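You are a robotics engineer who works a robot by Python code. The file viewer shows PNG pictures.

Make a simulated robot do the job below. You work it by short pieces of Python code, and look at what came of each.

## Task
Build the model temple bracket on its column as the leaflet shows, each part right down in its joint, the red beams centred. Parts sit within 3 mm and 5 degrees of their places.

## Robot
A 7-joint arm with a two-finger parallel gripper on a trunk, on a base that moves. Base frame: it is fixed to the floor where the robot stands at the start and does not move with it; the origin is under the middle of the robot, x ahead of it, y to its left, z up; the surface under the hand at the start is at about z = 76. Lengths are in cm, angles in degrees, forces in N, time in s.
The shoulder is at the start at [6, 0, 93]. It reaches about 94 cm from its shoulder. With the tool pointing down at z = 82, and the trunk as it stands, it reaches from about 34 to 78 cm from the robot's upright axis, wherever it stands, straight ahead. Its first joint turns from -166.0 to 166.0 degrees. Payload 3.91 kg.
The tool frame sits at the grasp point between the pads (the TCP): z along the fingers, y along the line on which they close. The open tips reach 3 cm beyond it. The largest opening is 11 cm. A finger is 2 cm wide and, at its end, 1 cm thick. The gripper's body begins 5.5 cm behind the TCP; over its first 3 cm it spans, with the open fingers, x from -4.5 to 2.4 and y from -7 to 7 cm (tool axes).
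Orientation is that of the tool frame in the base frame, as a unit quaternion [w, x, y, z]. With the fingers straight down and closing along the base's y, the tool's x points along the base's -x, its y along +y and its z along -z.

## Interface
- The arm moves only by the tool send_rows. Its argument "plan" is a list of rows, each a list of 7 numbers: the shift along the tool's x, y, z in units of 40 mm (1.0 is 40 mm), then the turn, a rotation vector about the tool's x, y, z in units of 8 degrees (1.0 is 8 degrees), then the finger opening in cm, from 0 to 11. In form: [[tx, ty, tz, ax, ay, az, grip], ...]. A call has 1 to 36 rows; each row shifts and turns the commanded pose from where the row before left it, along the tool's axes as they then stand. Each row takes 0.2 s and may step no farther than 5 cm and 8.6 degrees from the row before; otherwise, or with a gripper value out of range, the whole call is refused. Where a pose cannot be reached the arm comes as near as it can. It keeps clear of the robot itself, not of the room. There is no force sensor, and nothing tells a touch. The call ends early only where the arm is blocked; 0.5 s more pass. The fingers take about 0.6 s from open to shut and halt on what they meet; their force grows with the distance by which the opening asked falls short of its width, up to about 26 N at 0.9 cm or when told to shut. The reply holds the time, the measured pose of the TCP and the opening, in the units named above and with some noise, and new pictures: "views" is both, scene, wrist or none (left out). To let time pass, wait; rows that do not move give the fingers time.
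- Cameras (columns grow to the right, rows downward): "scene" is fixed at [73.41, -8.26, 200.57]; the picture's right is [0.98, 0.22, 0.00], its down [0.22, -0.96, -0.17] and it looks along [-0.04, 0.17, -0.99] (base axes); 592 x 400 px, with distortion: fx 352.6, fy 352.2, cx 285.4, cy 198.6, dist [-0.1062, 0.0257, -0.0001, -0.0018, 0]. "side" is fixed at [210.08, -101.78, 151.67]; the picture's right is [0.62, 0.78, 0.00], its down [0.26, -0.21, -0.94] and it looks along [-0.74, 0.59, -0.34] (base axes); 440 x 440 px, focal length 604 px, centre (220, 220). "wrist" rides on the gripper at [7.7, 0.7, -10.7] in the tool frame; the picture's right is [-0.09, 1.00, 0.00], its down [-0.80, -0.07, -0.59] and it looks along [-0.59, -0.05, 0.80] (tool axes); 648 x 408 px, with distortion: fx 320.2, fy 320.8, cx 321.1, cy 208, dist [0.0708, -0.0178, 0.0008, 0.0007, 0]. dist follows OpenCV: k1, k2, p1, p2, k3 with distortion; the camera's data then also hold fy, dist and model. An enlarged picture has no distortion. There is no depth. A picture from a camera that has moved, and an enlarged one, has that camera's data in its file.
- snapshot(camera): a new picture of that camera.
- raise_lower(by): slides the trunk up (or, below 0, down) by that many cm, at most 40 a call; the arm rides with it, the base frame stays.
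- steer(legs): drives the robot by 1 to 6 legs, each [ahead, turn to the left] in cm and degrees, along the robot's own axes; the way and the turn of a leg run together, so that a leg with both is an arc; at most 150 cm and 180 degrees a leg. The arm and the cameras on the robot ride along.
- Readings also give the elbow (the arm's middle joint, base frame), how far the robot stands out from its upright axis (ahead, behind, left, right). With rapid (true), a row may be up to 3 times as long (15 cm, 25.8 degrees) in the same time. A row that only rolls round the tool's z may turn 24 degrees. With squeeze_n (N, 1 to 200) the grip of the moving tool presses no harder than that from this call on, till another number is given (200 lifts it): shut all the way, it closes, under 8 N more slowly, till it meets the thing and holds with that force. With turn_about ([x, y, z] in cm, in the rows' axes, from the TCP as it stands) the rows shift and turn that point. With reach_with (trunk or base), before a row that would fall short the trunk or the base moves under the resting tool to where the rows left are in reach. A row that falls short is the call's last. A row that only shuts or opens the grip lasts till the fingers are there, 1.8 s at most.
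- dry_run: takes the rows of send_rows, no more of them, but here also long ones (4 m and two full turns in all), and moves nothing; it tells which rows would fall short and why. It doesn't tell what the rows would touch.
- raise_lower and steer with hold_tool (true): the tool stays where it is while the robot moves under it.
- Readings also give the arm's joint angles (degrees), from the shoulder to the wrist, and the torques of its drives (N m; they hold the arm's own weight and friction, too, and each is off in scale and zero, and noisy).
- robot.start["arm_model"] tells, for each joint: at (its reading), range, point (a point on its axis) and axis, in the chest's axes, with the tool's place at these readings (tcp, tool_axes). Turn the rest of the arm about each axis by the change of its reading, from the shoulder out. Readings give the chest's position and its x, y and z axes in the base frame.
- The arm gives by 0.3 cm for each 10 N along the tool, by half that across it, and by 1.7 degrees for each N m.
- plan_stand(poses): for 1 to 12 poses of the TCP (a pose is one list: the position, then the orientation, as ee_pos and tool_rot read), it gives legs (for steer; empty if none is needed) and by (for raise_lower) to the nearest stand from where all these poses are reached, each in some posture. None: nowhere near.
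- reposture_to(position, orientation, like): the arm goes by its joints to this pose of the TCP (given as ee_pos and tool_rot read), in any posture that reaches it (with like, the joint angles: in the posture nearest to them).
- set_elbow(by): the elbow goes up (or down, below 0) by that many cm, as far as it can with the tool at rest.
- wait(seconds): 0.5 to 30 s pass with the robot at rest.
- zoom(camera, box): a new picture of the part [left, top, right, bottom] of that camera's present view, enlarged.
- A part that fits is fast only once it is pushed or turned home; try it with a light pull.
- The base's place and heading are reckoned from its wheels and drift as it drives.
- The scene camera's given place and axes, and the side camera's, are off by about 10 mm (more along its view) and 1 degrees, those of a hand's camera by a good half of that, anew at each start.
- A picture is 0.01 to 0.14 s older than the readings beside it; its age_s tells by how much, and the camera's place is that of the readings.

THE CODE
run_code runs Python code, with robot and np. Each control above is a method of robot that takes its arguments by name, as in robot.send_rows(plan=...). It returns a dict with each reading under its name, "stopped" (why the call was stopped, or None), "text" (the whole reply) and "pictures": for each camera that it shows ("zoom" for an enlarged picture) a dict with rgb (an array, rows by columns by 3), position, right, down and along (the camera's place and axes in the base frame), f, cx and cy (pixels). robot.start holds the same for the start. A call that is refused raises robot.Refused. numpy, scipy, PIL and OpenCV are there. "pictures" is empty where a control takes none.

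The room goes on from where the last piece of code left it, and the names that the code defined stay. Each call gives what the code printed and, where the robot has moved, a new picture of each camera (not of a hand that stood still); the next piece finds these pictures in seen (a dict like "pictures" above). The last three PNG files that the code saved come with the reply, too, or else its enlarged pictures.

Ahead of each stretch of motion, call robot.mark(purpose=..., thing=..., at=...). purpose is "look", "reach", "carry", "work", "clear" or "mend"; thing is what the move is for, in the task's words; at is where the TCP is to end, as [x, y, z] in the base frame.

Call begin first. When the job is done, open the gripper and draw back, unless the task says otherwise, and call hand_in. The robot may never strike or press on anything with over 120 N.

Request:
begin()

```text
The code runs in /workdir/runs/start0.
time_s: 0.0
ee_pos: [40.71, 8.06, 101.32]
tool_rot: [-0.001, 0.0, 1.0, 0.001]
grip_width: 11.01
joint angles: [-4.6, -3.3, 8.0, 114.6, 0.5, 68.6, 12.4]
joint torques: [-0.32, -8.53, -1.35, -6.29, -0.12, -0.05, -0.02]
elbow: [7.49, 0.49, 131.23]
trunk travel left (down, up): [-37.5, 23.5]
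robot x, y, heading: [0.0, 0.11, -0.0]
stands out: [45.4, 25.0, 25.8, 25.8]
chest position: [-0.05, 0.06, 92.9]
chest axes: [[1.0, 0.0, 0.0], [0.0, 1.0, -0.0001], [0.0, 0.0001, 1.0]]
at 0 s; pictures: scene, wrist, side
```

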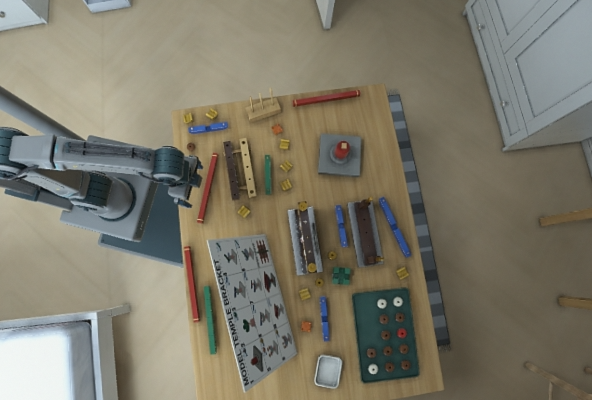

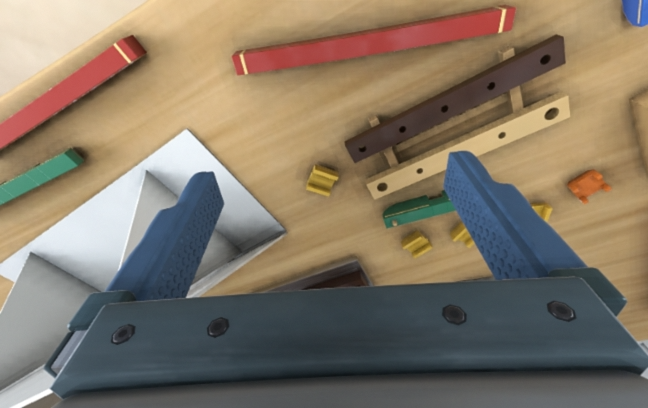

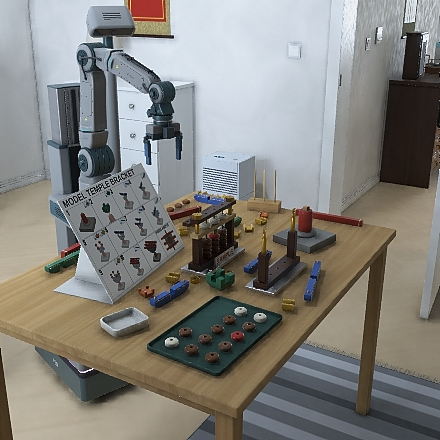

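```python
from PIL import Image
import cv2
print(robot.start.keys())
print(robot.start['arm_model'])
def Z(cam, box, name):
    r = robot.zoom(camera=cam, box=box)
    p = r['pictures']['zoom']
    Image.fromarray(p['rgb']).save(name)
    print(name, p['rgb'].shape, {k:(np.round(v,3).tolist() if k!='rgb' and not isinstance(v,str) else None) for k,v in p.items() if k!='rgb'})
    return p
a=Z('side',[55,160,190,295],'a.png')
b=Z('scene',[195,225,315,395],'b.png')
```

```text
dict_keys(['stopped', 'text', 'time_s', 'ee_pos', 'tool_rot', 'grip_width', 'joint angles', 'joint torques', 'elbow', 'trunk travel left (down, up)', 'robot x, y, heading', 'stands out', 'chest position', 'chest axes', 'pictures', 'arm_model'])
{'at': [-4.63, -3.31, 7.97, 114.64, 0.5, 68.64, 12.4], 'range': [[-164.0, 164.0], [-84.0, 118.0], [-147.0, 147.0], [2.0, 147.0], [-164.0, 164.0], [-115.0, 115.0], [-172.0, 172.0]], 'point': [[6.0, -0.01, -15.99], [6.0, -0.01, 0.01], [5.34, -0.06, 11.39], [7.5, 0.63, 38.16], [19.02, 3.2, 37.6], [40.67, 7.96, 28.93], [40.67, 7.96, 21.93]], 'axis': [[0.0, 0.0001, -1.0], [-0.0806, 0.9967, 0.0001], [-0.0575, -0.0047, 0.9983], [-0.2178, 0.976, -0.0079], [0.9096, 0.2001, -0.3642], [-0.2148, 0.9767, 0.0002], [-0.0001, 0.0001, -1.0]], 'slides': [False, False, False, False, False, False, False], 'tcp': [40.67, 7.97, 8.43], 'tool_axes': [[-1.0, 0.0, 0.0001], [0.0, 1.0, 0.0001], [-0.0001, 0.0001, -1.0]]}
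a.png (440, 440, 3) {'position': [210.08, -101.78, 151.67], 'right': [0.624, 0.782, 0.0], 'down': [0.262, -0.209, -0.942], 'along': [-0.736, 0.587, -0.336], 'f': 1970.0, 'cx': 537.8, 'cy': 195.6, 'age_s': 0.099}
b.png (399, 592, 3) {'position': [73.41, -8.26, 200.57], 'right': [0.976, 0.22, 0.0], 'down': [0.217, -0.961, -0.17], 'along': [-0.037, 0.166, -0.985], 'f': 790.4, 'cx': 366.4, 'cy': -59.5, 'age_s': 0.093}
at 0 s; pictures: a.png, b.png
```

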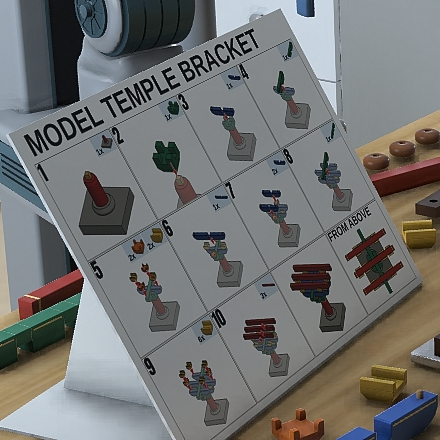

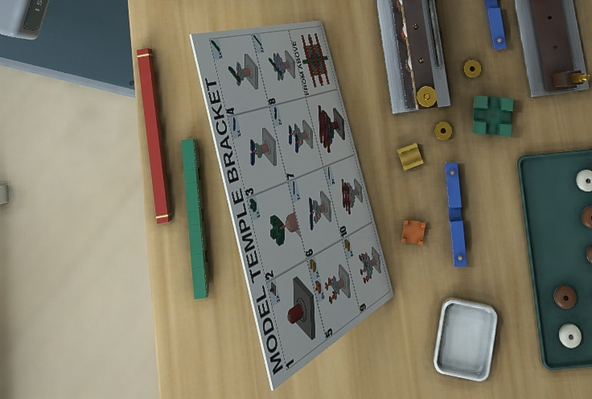

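```python
def ZZ(cam, box, name, s=2):
    r = robot.zoom(camera=cam, box=box)
    p = r['pictures']['zoom']
    im=Image.fromarray(p['rgb']); im=im.resize((im.width*s,im.height*s),Image.LANCZOS); im.save(name)
    return p
a=ZZ('side',[62,185,122,245],'a.png')
b=ZZ('side',[105,165,165,225],'b.png')
c=ZZ('side',[80,215,140,275],'c.png')
```

```text
at 0 s; pictures: a.png, b.png, c.png
```

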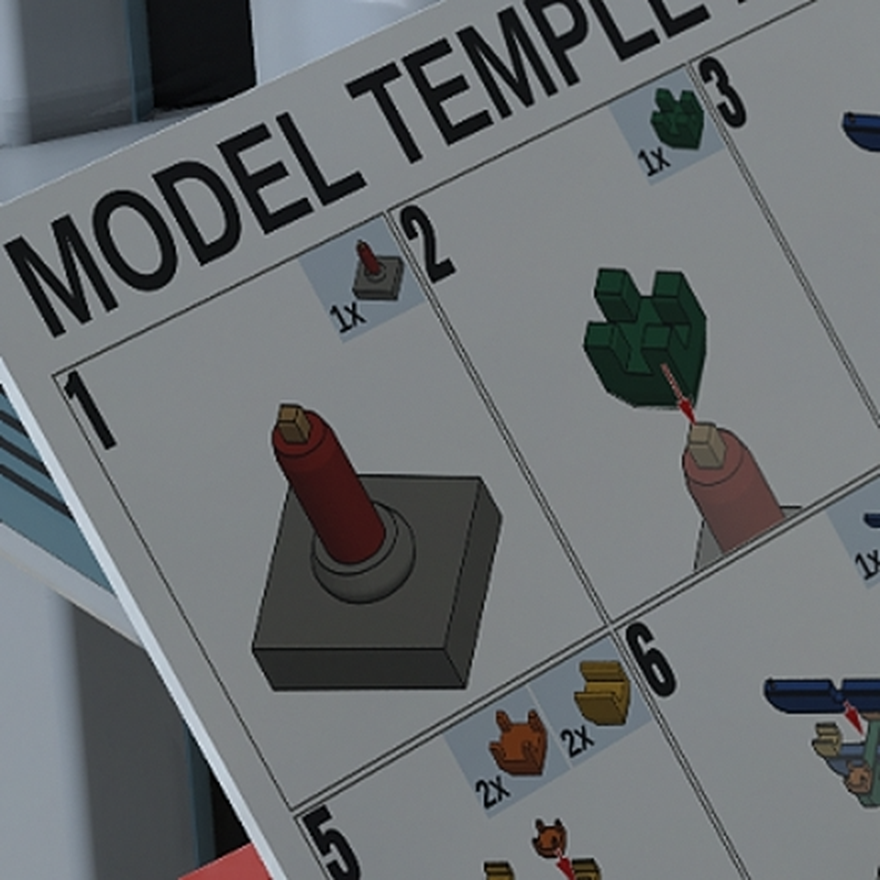

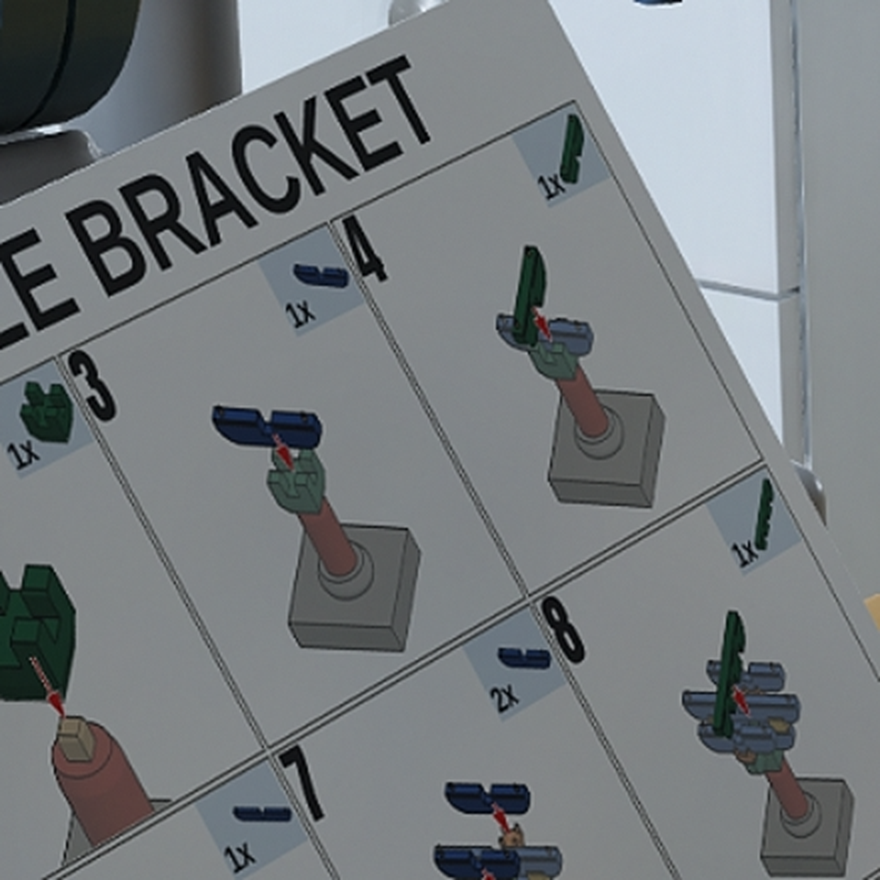

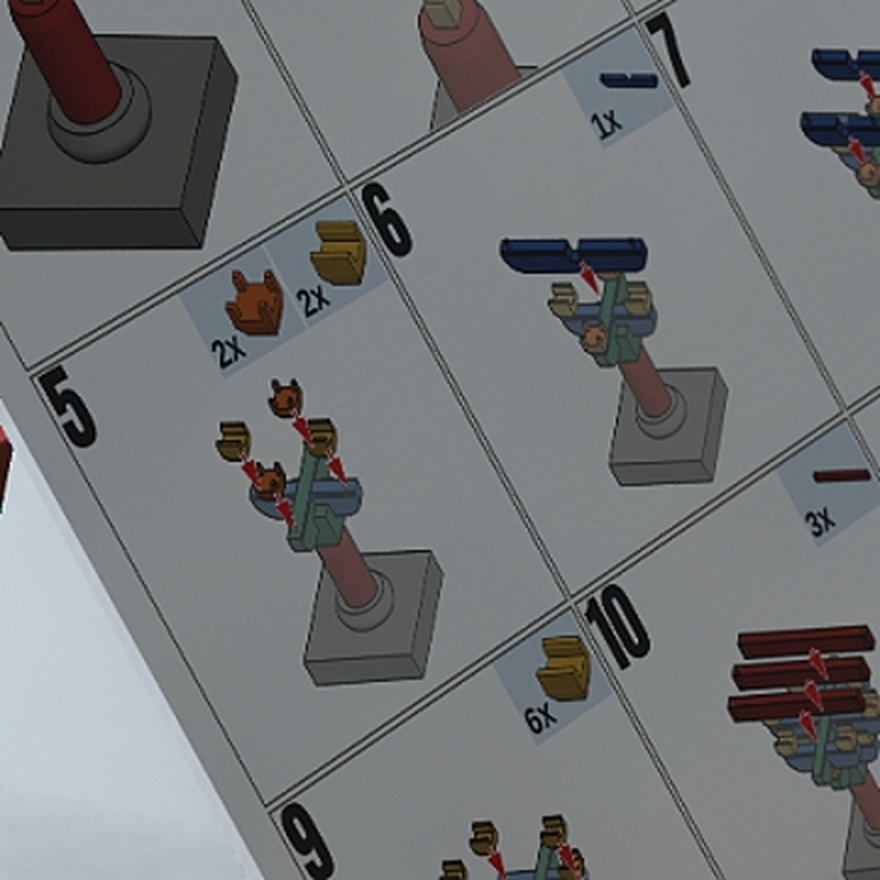

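```python
a=ZZ('side',[120,195,175,250],'a.png')
b=ZZ('side',[95,245,150,300],'b.png')
c=ZZ('side',[135,215,190,270],'c.png')
```

```text
at 0 s; pictures: a.png, b.png, c.png
```

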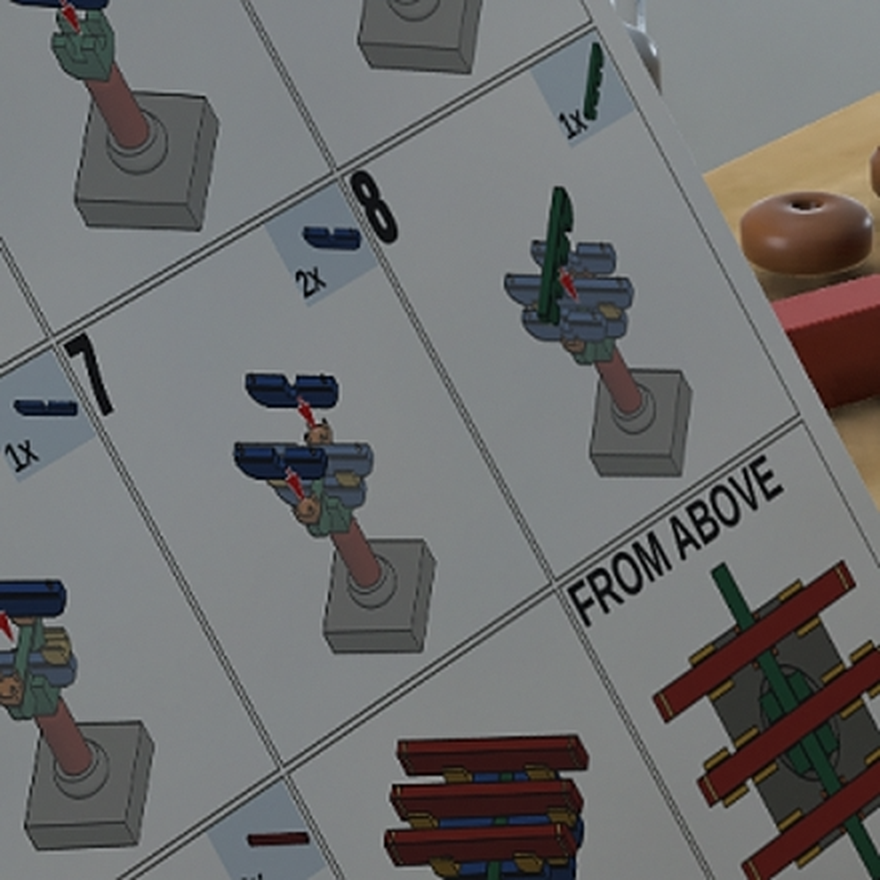

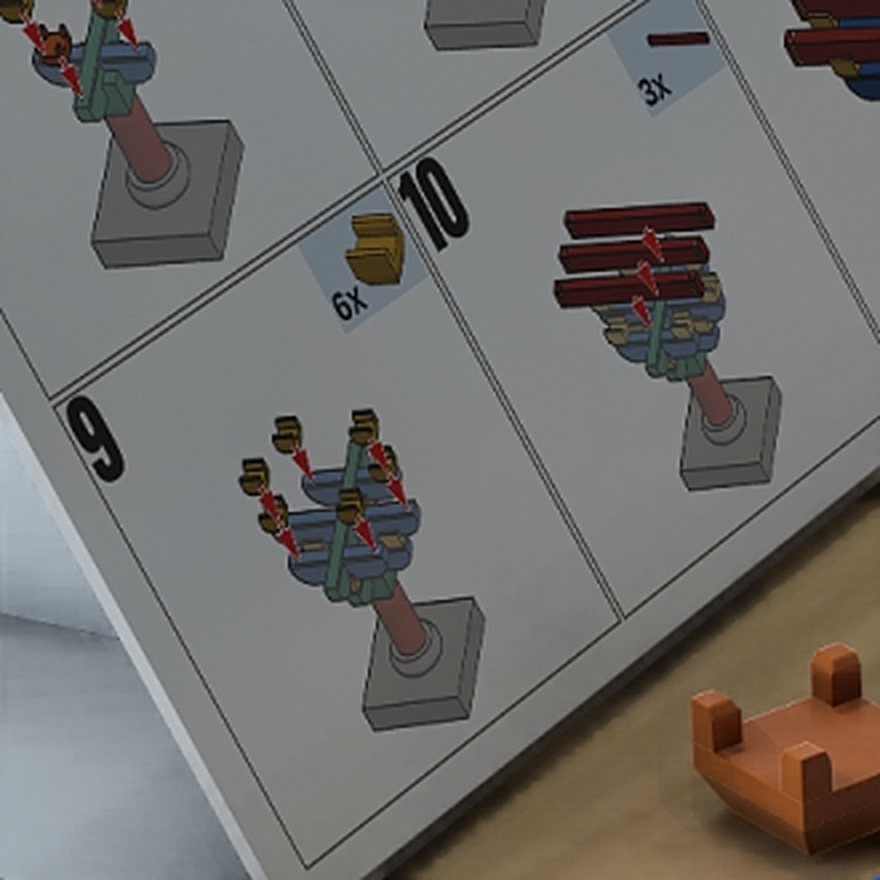

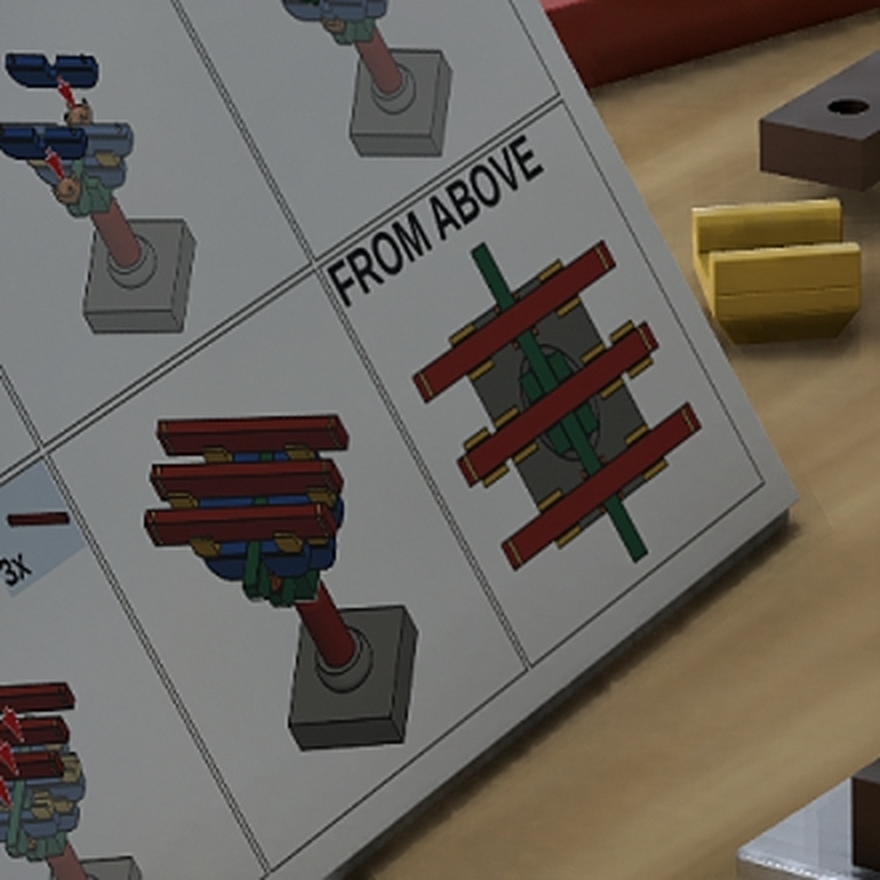

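```python
a=ZZ('scene',[170,80,300,170],'a.png')
b=ZZ('scene',[170,140,300,230],'b.png')
c=ZZ('scene',[285,80,415,185],'c.png')
```

```text
at 0 s; pictures: a.png, b.png, c.png
```

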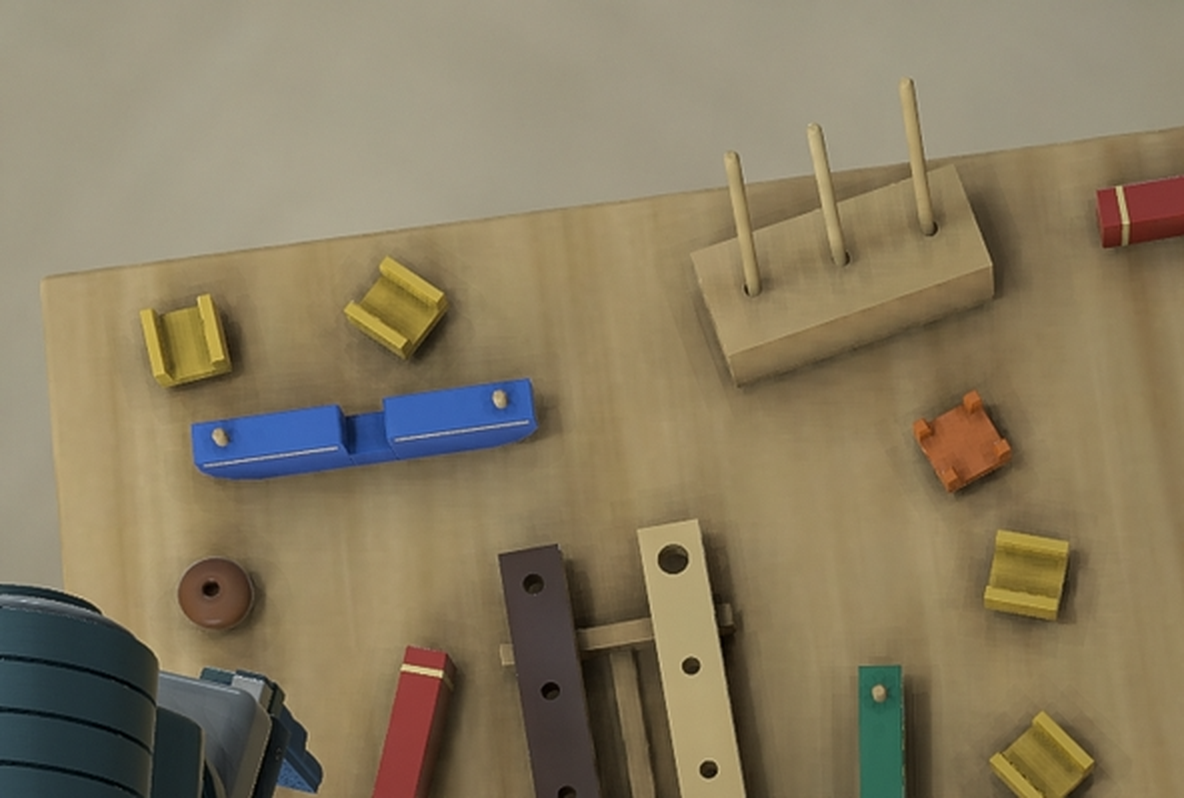

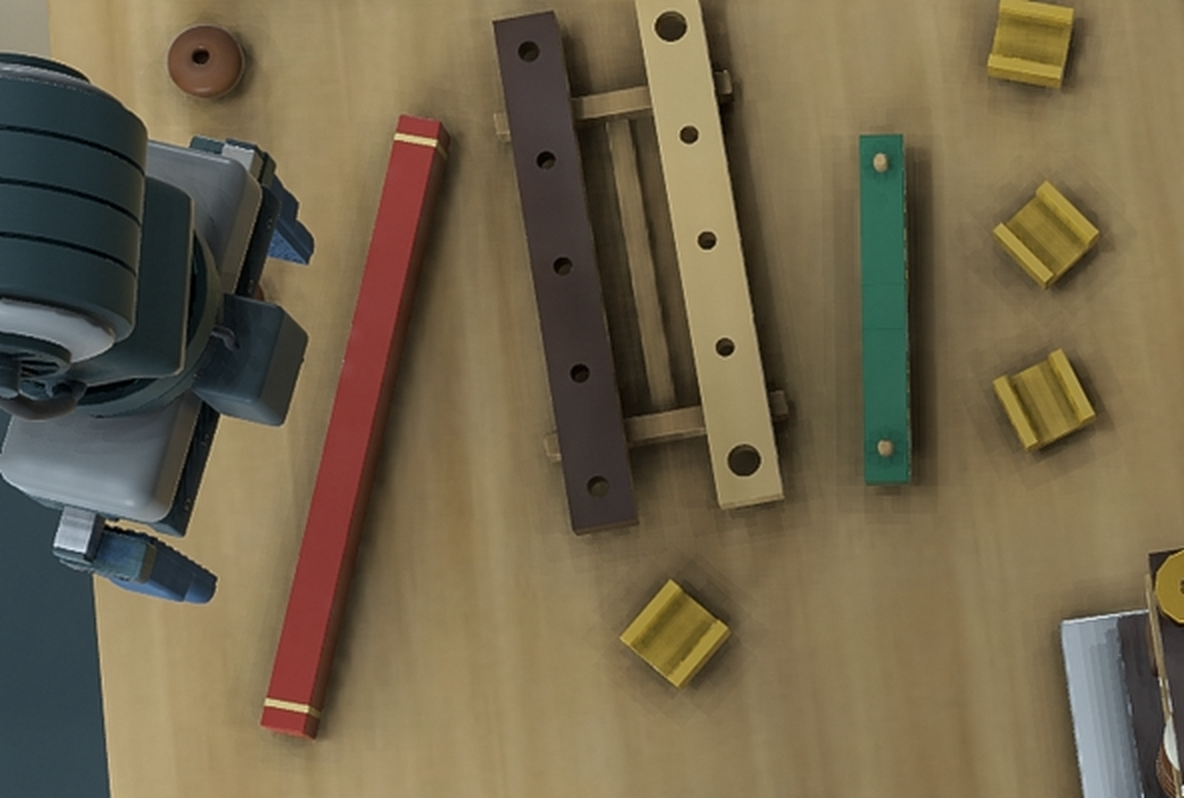

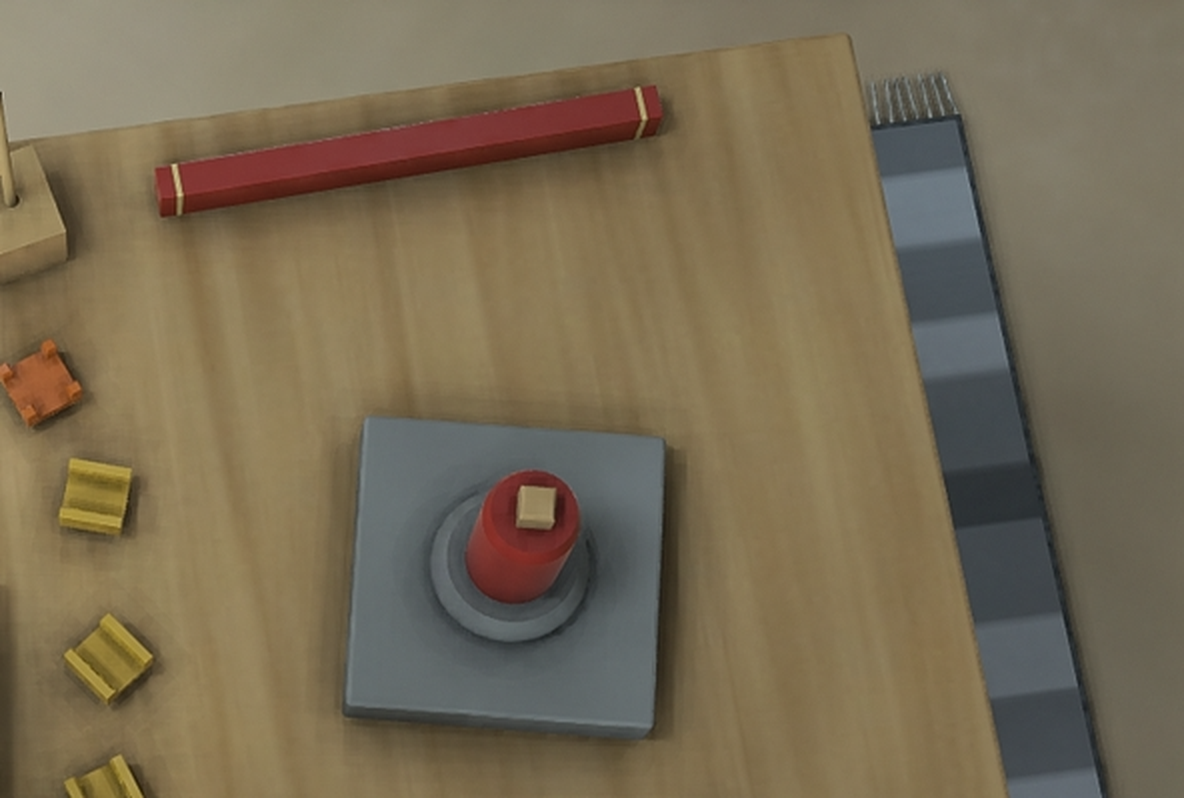

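```python
a=ZZ('scene',[280,185,420,295],'a.png')
b=ZZ('scene',[280,255,400,350],'b.png')
c=ZZ('scene',[160,235,280,365],'c.png')
```

```text
at 0 s; pictures: a.png, b.png, c.png
```

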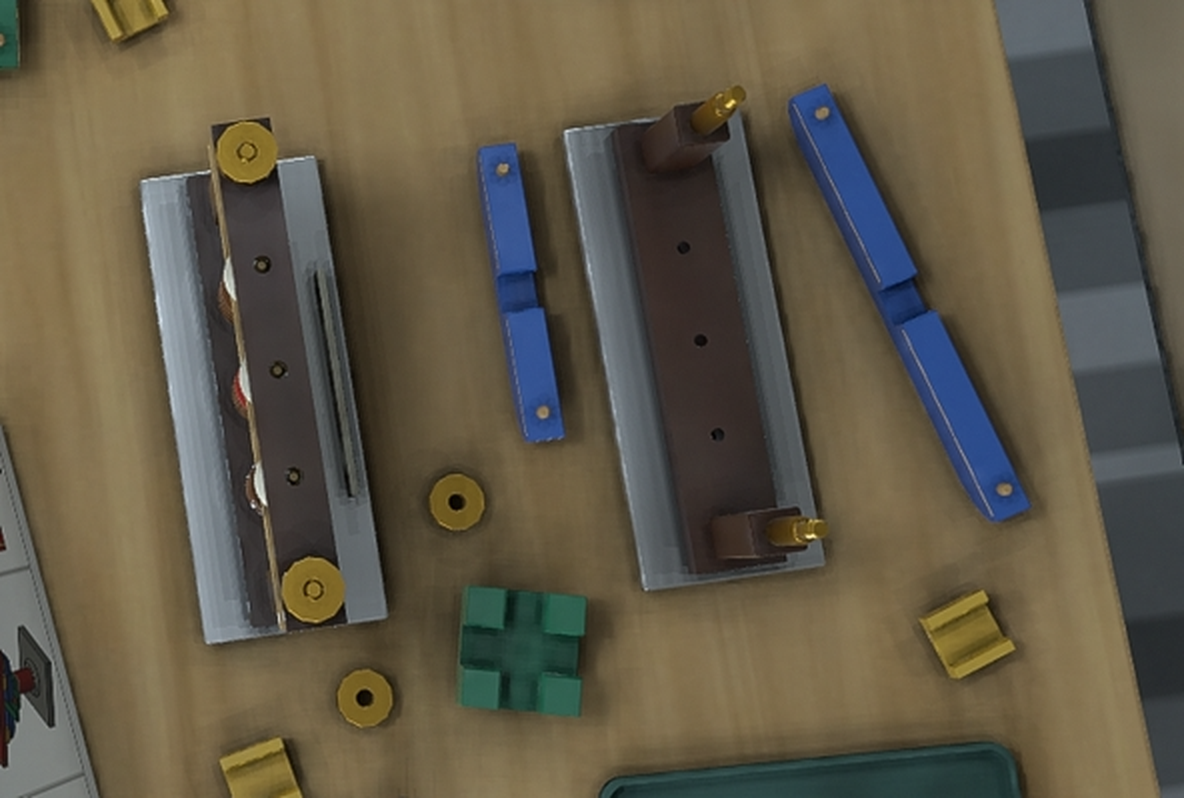

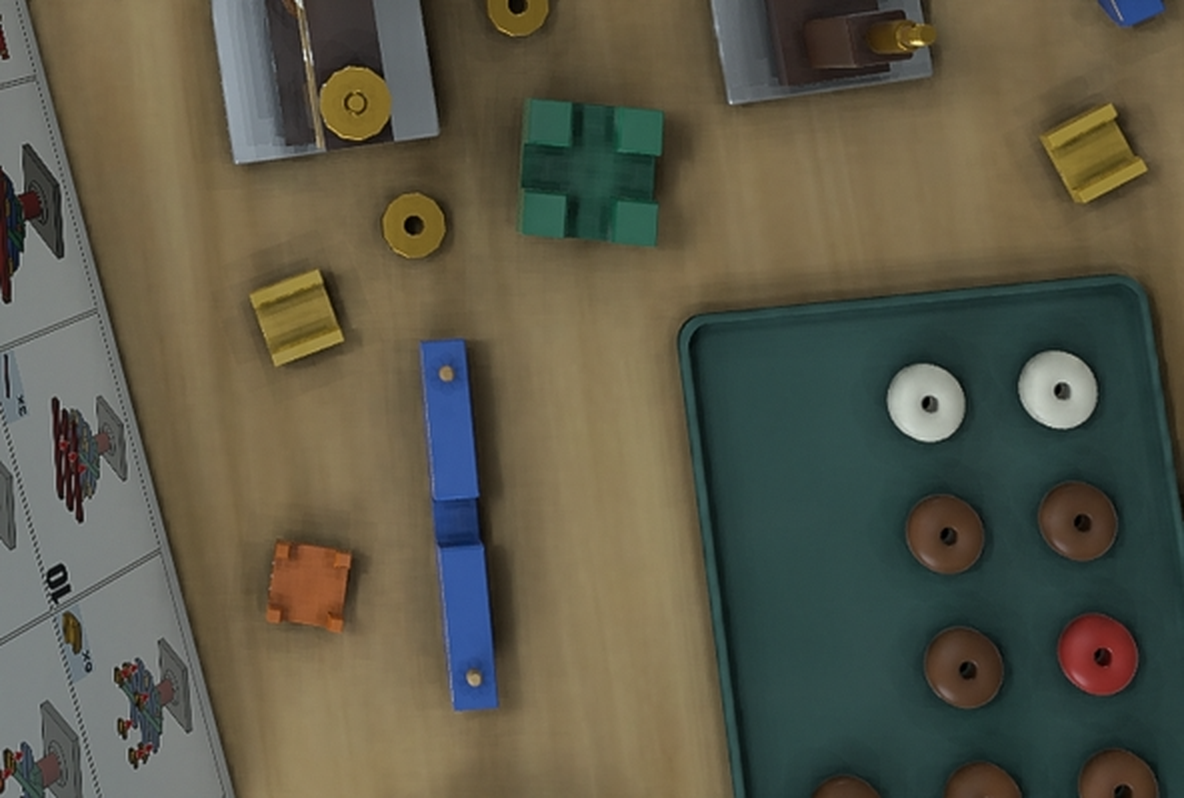

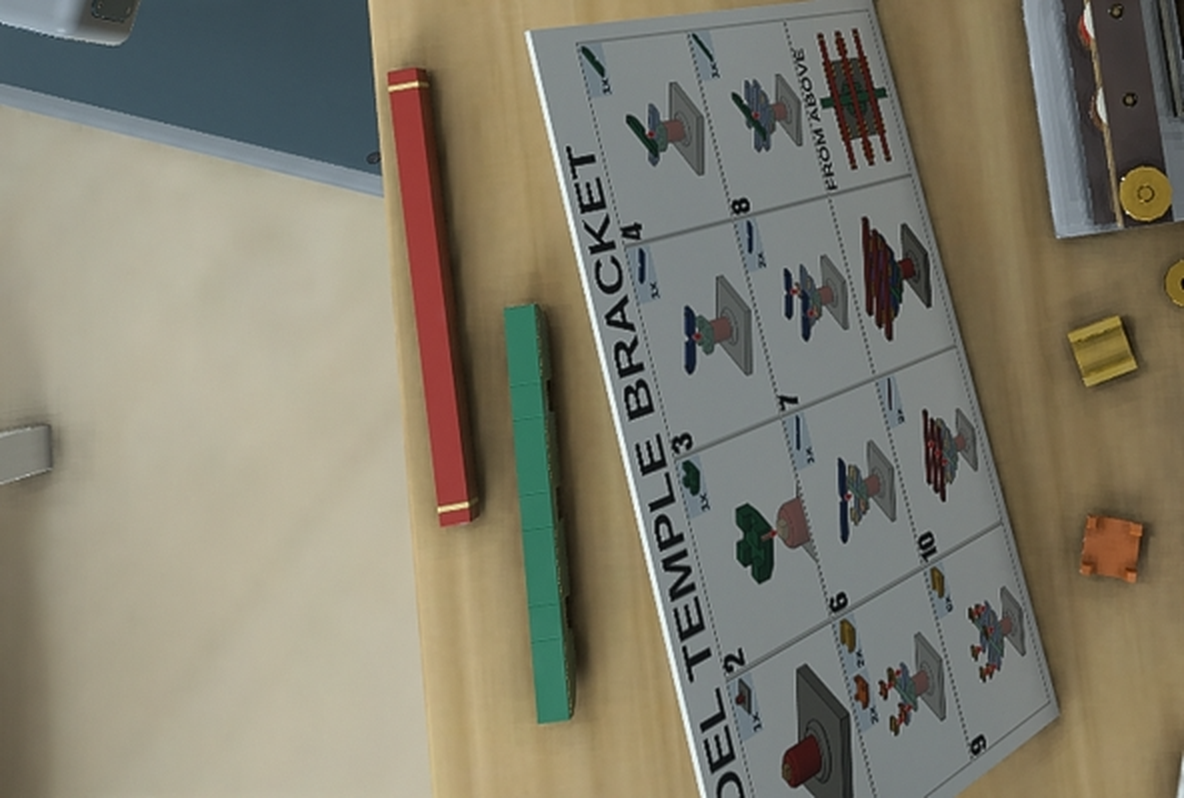

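```python
a=ZZ('side',[270,190,370,290],'a.png')
b=ZZ('side',[135,235,245,325],'b.png')
c=ZZ('side',[160,175,280,275],'c.png')
```

```text
at 0 s; pictures: a.png, b.png, c.png
```

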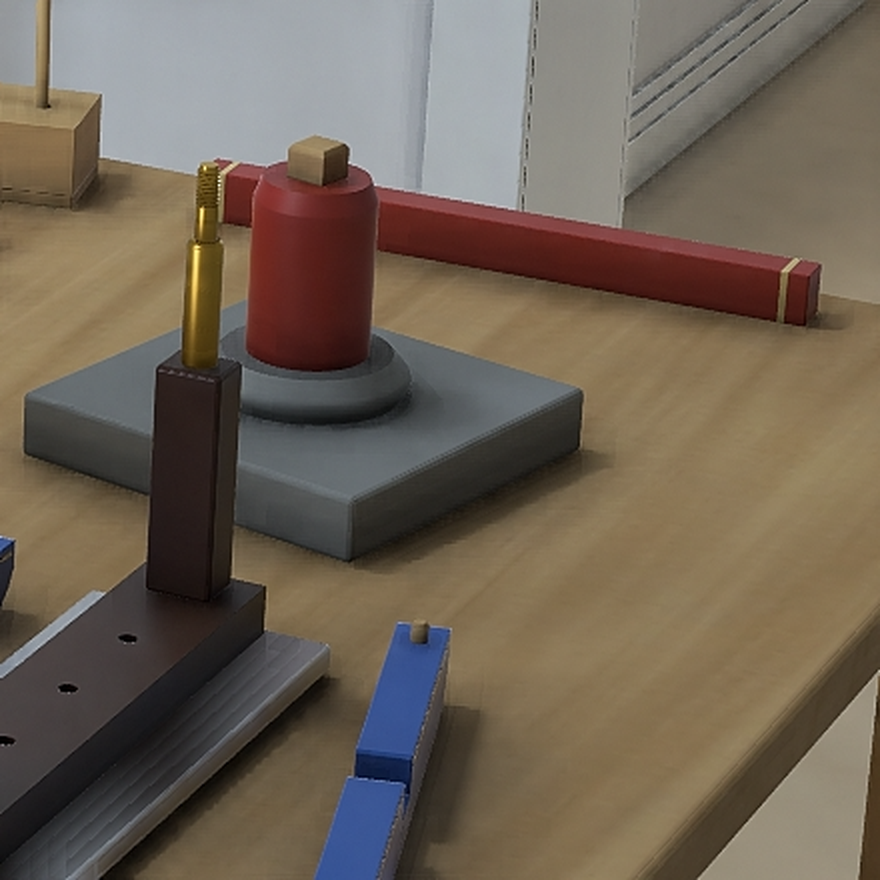

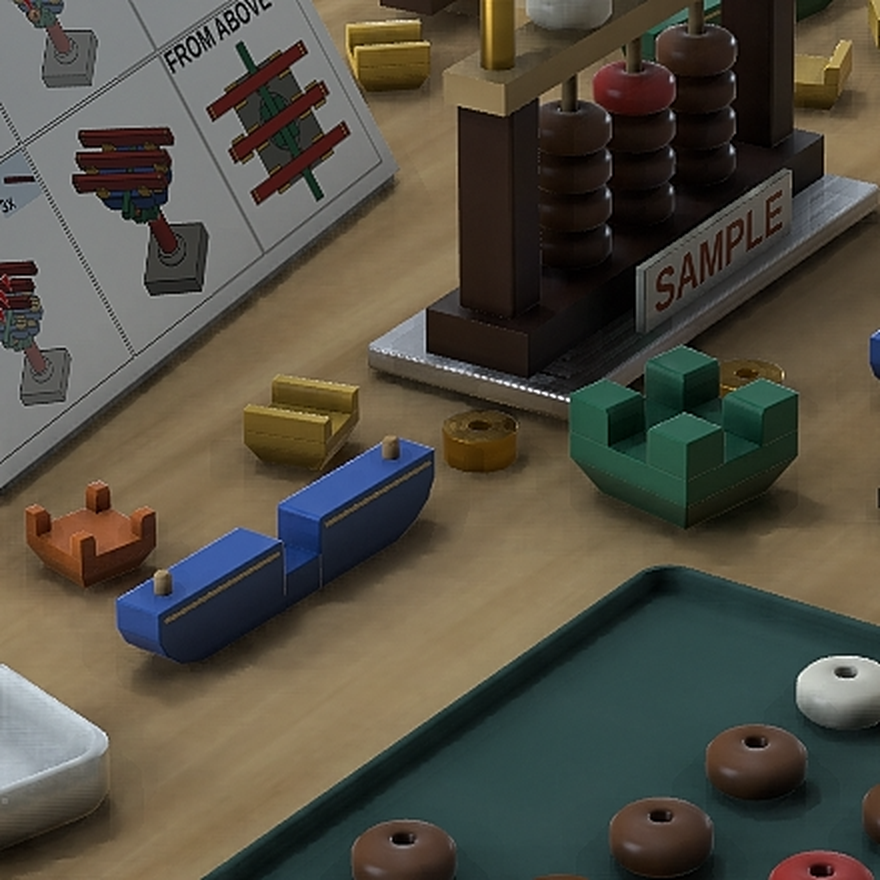

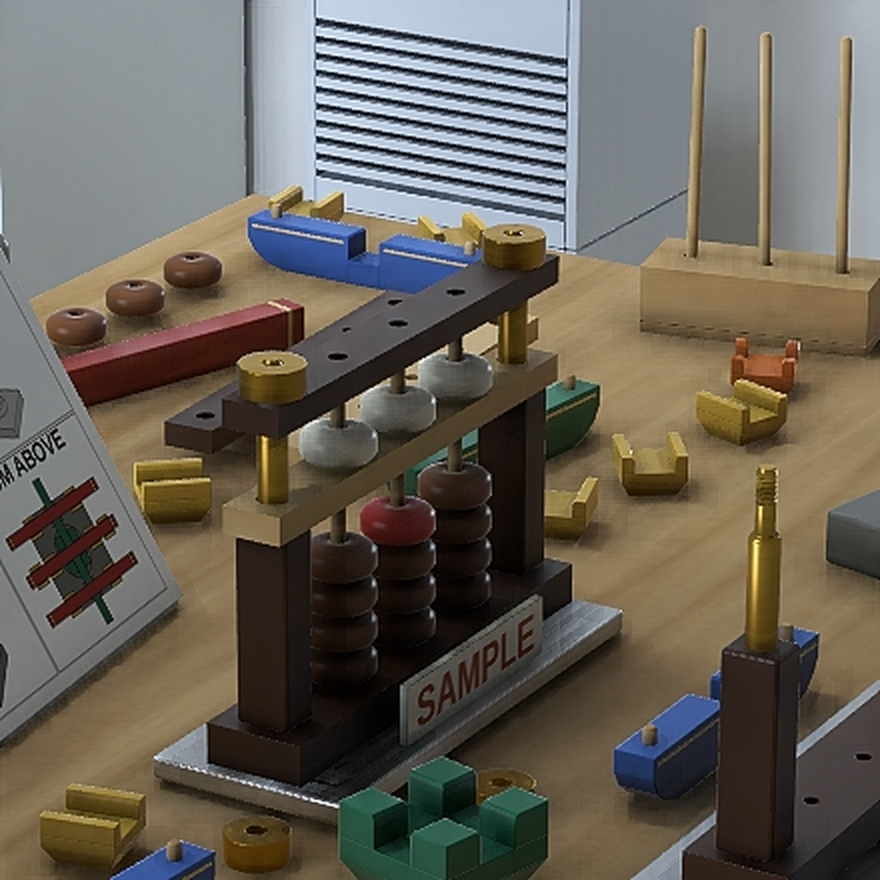

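```python
import json, pickle, os
from scipy.spatial.transform import Rotation as Rot
np.set_printoptions(precision=2,suppress=True,linewidth=160)
S=robot.start['pictures']
for k in S: print(k,{a:(np.round(b,4).tolist() if not isinstance(b,str) else b) for a,b in S[k].items() if a!='rgb'})
def camR(p): 
    M=np.array([p['right'],p['down'],p['along']],float)
    u,s,vt=np.linalg.svd(M); return u@vt
def Kd(p):
    K=np.array([[p['f'],0,p['cx']],[0,p.get('fy',p['f']),p['cy']],[0,0,1.]])
    d=np.array(p.get('dist',[0,0,0,0,0]),float)
    return K,d
def ray(p,uv):
    K,d=Kd(p)
    n=cv2.undistortPoints(np.array(uv,float).reshape(-1,1,2),K,d).reshape(-1,2)
    v=np.c_[n,np.ones(len(n))]@camR(p)
    return v/np.linalg.norm(v,axis=1)[:,None]
def onz(p,uv,z):
    v=ray(p,uv); o=np.array(p['position'])
    return o+v*((z-o[2])/v[:,2])[:,None]
sc=S['scene']
pts={'tabTL':(173,111),'tabTR':(384,84),'tabBR':(443,390),'tabL':(195,395),'col':(340,156),'cap':(341,275),'blueA':(208,127),'blueB':(341,227),'blueC':(324,319),'blueL':(395,227),'greenS':(268,174),'greenL':(209,320),'red1':(207,187),'red2':(327,97),'red3':(191,284),'or1':(277,129),'or2':(307,326),'y1':(188,117),'y2':(211,114),'y3':(284,144),'y4':(286,166),'y5':(286,184),'y6':(244,211),'y7':(305,294),'y8':(403,273)}
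for k,v in pts.items():
    q=onz(sc,v,76 if 'tab' in k else 78)[0]; print(k,q, np.hypot(*q[:2]).round(1))
a=ZZ('side',[20,0,240,220],'a.png')
b=ZZ('side',[0,200,240,440],'b.png')
c=ZZ('scene',[0,90,240,290],'c.png')
```

```text
scene {'position': [73.41, -8.26, 200.57], 'right': [0.9755, 0.22, 0.0], 'down': [0.2168, -0.9613, -0.1702], 'along': [-0.0374, 0.166, -0.9854], 'f': 352.6, 'cx': 285.4, 'cy': 198.6, 'fy': 352.2, 'dist': [-0.1062, 0.0257, -0.0001, -0.0018, 0.0], 'model': 'radial', 'age_s': 0.093}
wrist {'position': [33.01, 8.7, 112.0], 'right': [0.0874, 0.9962, -0.0001], 'down': [0.8005, -0.0702, 0.5951], 'along': [0.5929, -0.052, -0.8037], 'f': 320.2, 'cx': 321.1, 'cy': 208.0, 'fy': 320.8, 'dist': [0.0708, -0.0178, 0.0008, 0.0007, 0.0], 'model': 'radial', 'age_s': 0.083}
side {'position': [210.08, -101.78, 151.67], 'right': [0.6236, 0.7817, 0.0], 'down': [0.2625, -0.2094, -0.9419], 'along': [-0.7363, 0.5874, -0.3358], 'f': 604.4, 'cx': 220.0, 'cy': 220.0, 'age_s': 0.099}
tabTL [19.49 36.39 76.  ] 41.3
tabTR [96.13 65.25 76.  ] 116.2
tabBR [136.47 -40.63  76.  ] 142.4
tabL [ 53.76 -59.94  76.  ] 80.5
col [84.6  32.02 78.  ] 90.5
cap [93.21 -9.37 78.  ] 93.7
blueA [35.02 32.29 78.  ] 47.6
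blueB [89.92  6.83 78.  ] 90.2
blueC [ 90.58 -25.02  78.  ] 94.0
blueL [108.66  10.97  78.  ] 109.2
greenS [60.73 19.73 78.  ] 63.9
greenL [ 52.76 -33.99  78.  ] 62.8
red1 [40.59 10.34 78.  ] 41.9
red2 [75.49 53.64 78.  ] 92.6
red3 [ 43.76 -23.74  78.  ] 49.8
or1 [60.05 37.01 78.  ] 70.5
or2 [ 85.46 -28.51  78.  ] 90.1
y1 [26.62 34.53 78.  ] 43.6
y2 [34.76 37.49 78.  ] 51.1
y3 [63.83 31.94 78.  ] 71.4
y4 [66.35 24.03 78.  ] 70.6
y5 [67.8  17.58 78.  ] 70.0
y6 [55.55  4.88 78.  ] 55.8
y7 [ 82.51 -18.26  78.  ] 84.5
y8 [114.27  -4.18  78.  ] 114.4
at 0 s; pictures: a.png, b.png, c.png
```

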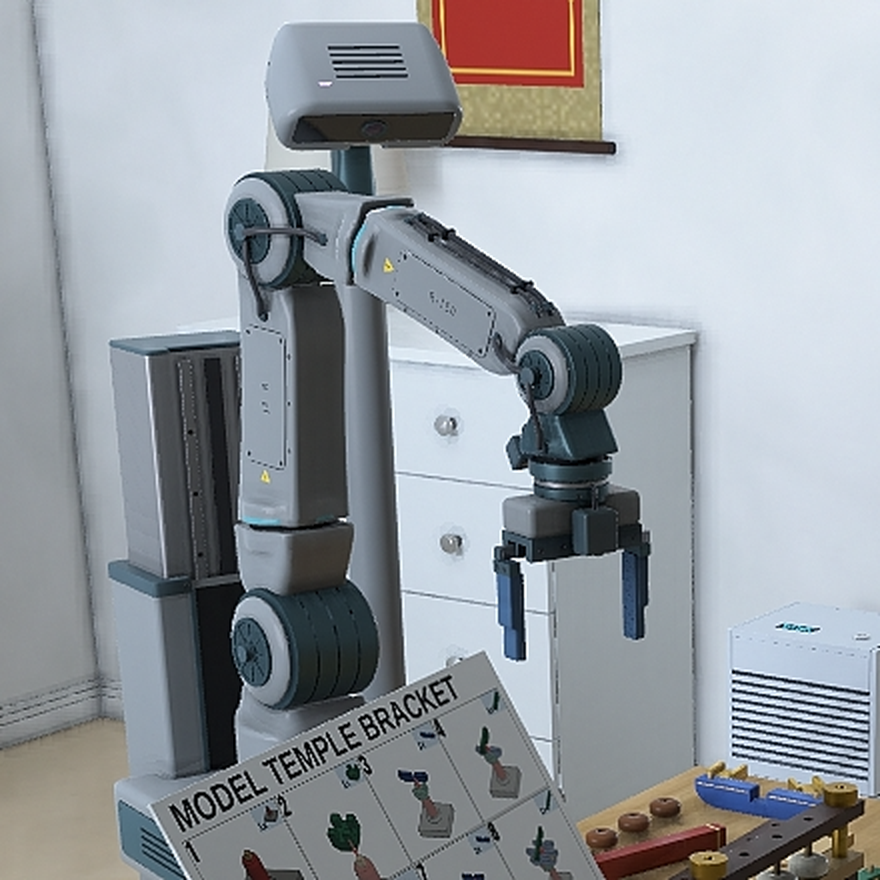

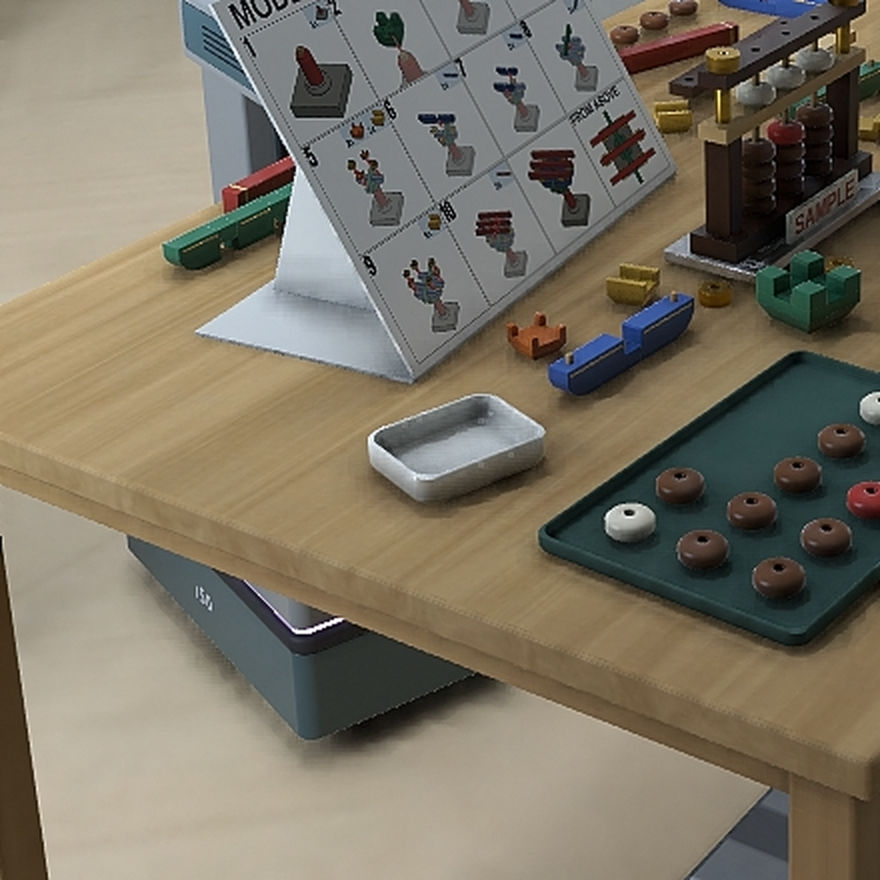

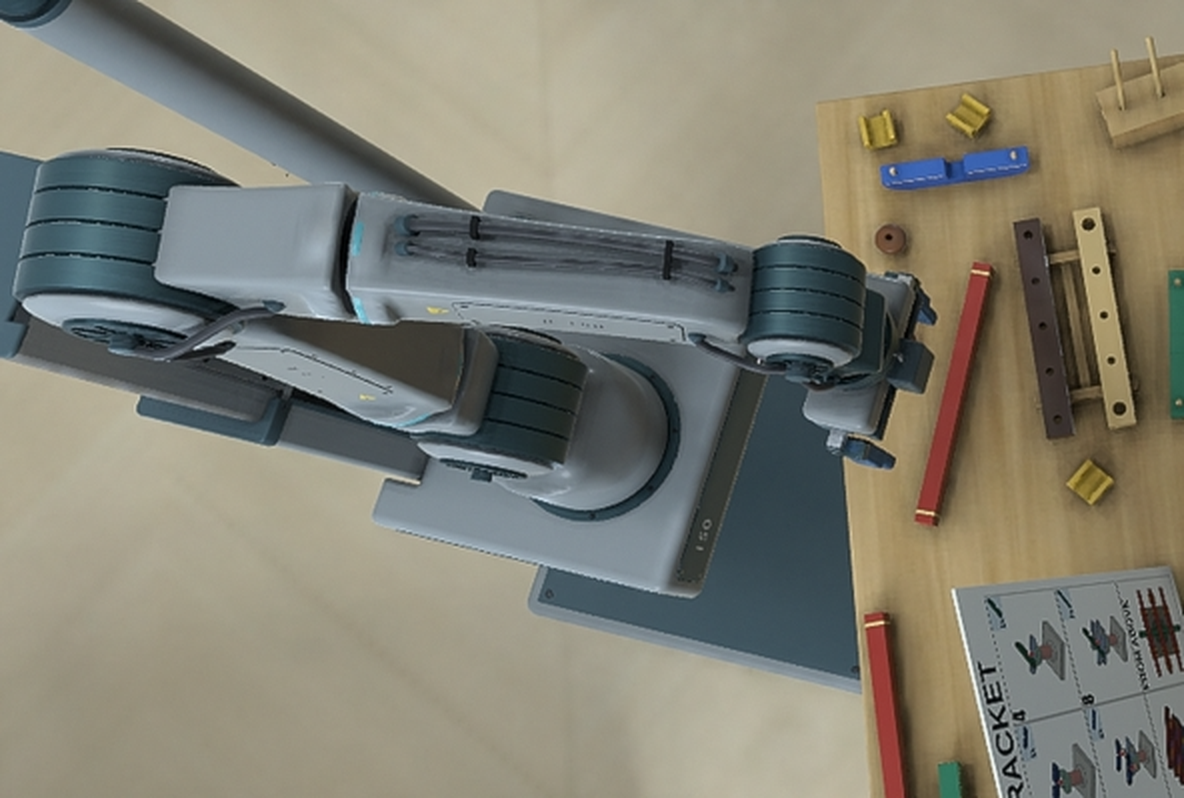

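```python
print(os.getcwd(), os.cpu_count())
PIC={}
def ZC(cam,c,w,name=None,s=2,key=None):
    h=w*(400/592 if cam=='scene' else 408/648 if cam=='wrist' else 1)
    r=robot.zoom(camera=cam,box=[c[0]-w/2,c[1]-h/2,c[0]+w/2,c[1]+h/2]); p=r['pictures']['zoom']
    if key: PIC[key]=p
    if name:
        im=Image.fromarray(p['rgb']); im.resize((im.width*s,im.height*s),Image.BICUBIC).save(name)
    return p
p=ZC('side',(220,278),40,'a.png',key='sd_cap')
p=ZC('side',(162,292),56,'b.png',key='sd_blueC')
p=ZC('side',(65,262),56,'c.png',key='sd_greenL')
print({k:v for k,v in p.items() if k!='rgb'})
print(r if 'r' in dir() else '')
```

```text
/workdir/runs/start0 2
{'position': array([ 210.08, -101.78,  151.67]), 'right': array([0.62, 0.78, 0.  ]), 'down': array([ 0.26, -0.21, -0.94]), 'along': array([-0.74,  0.59, -0.34]), 'f': 4749.2, 'cx': 1437.9, 'cy': -110.0, 'age_s': 0.099}
at 0 s; pictures: a.png, b.png, c.png
```

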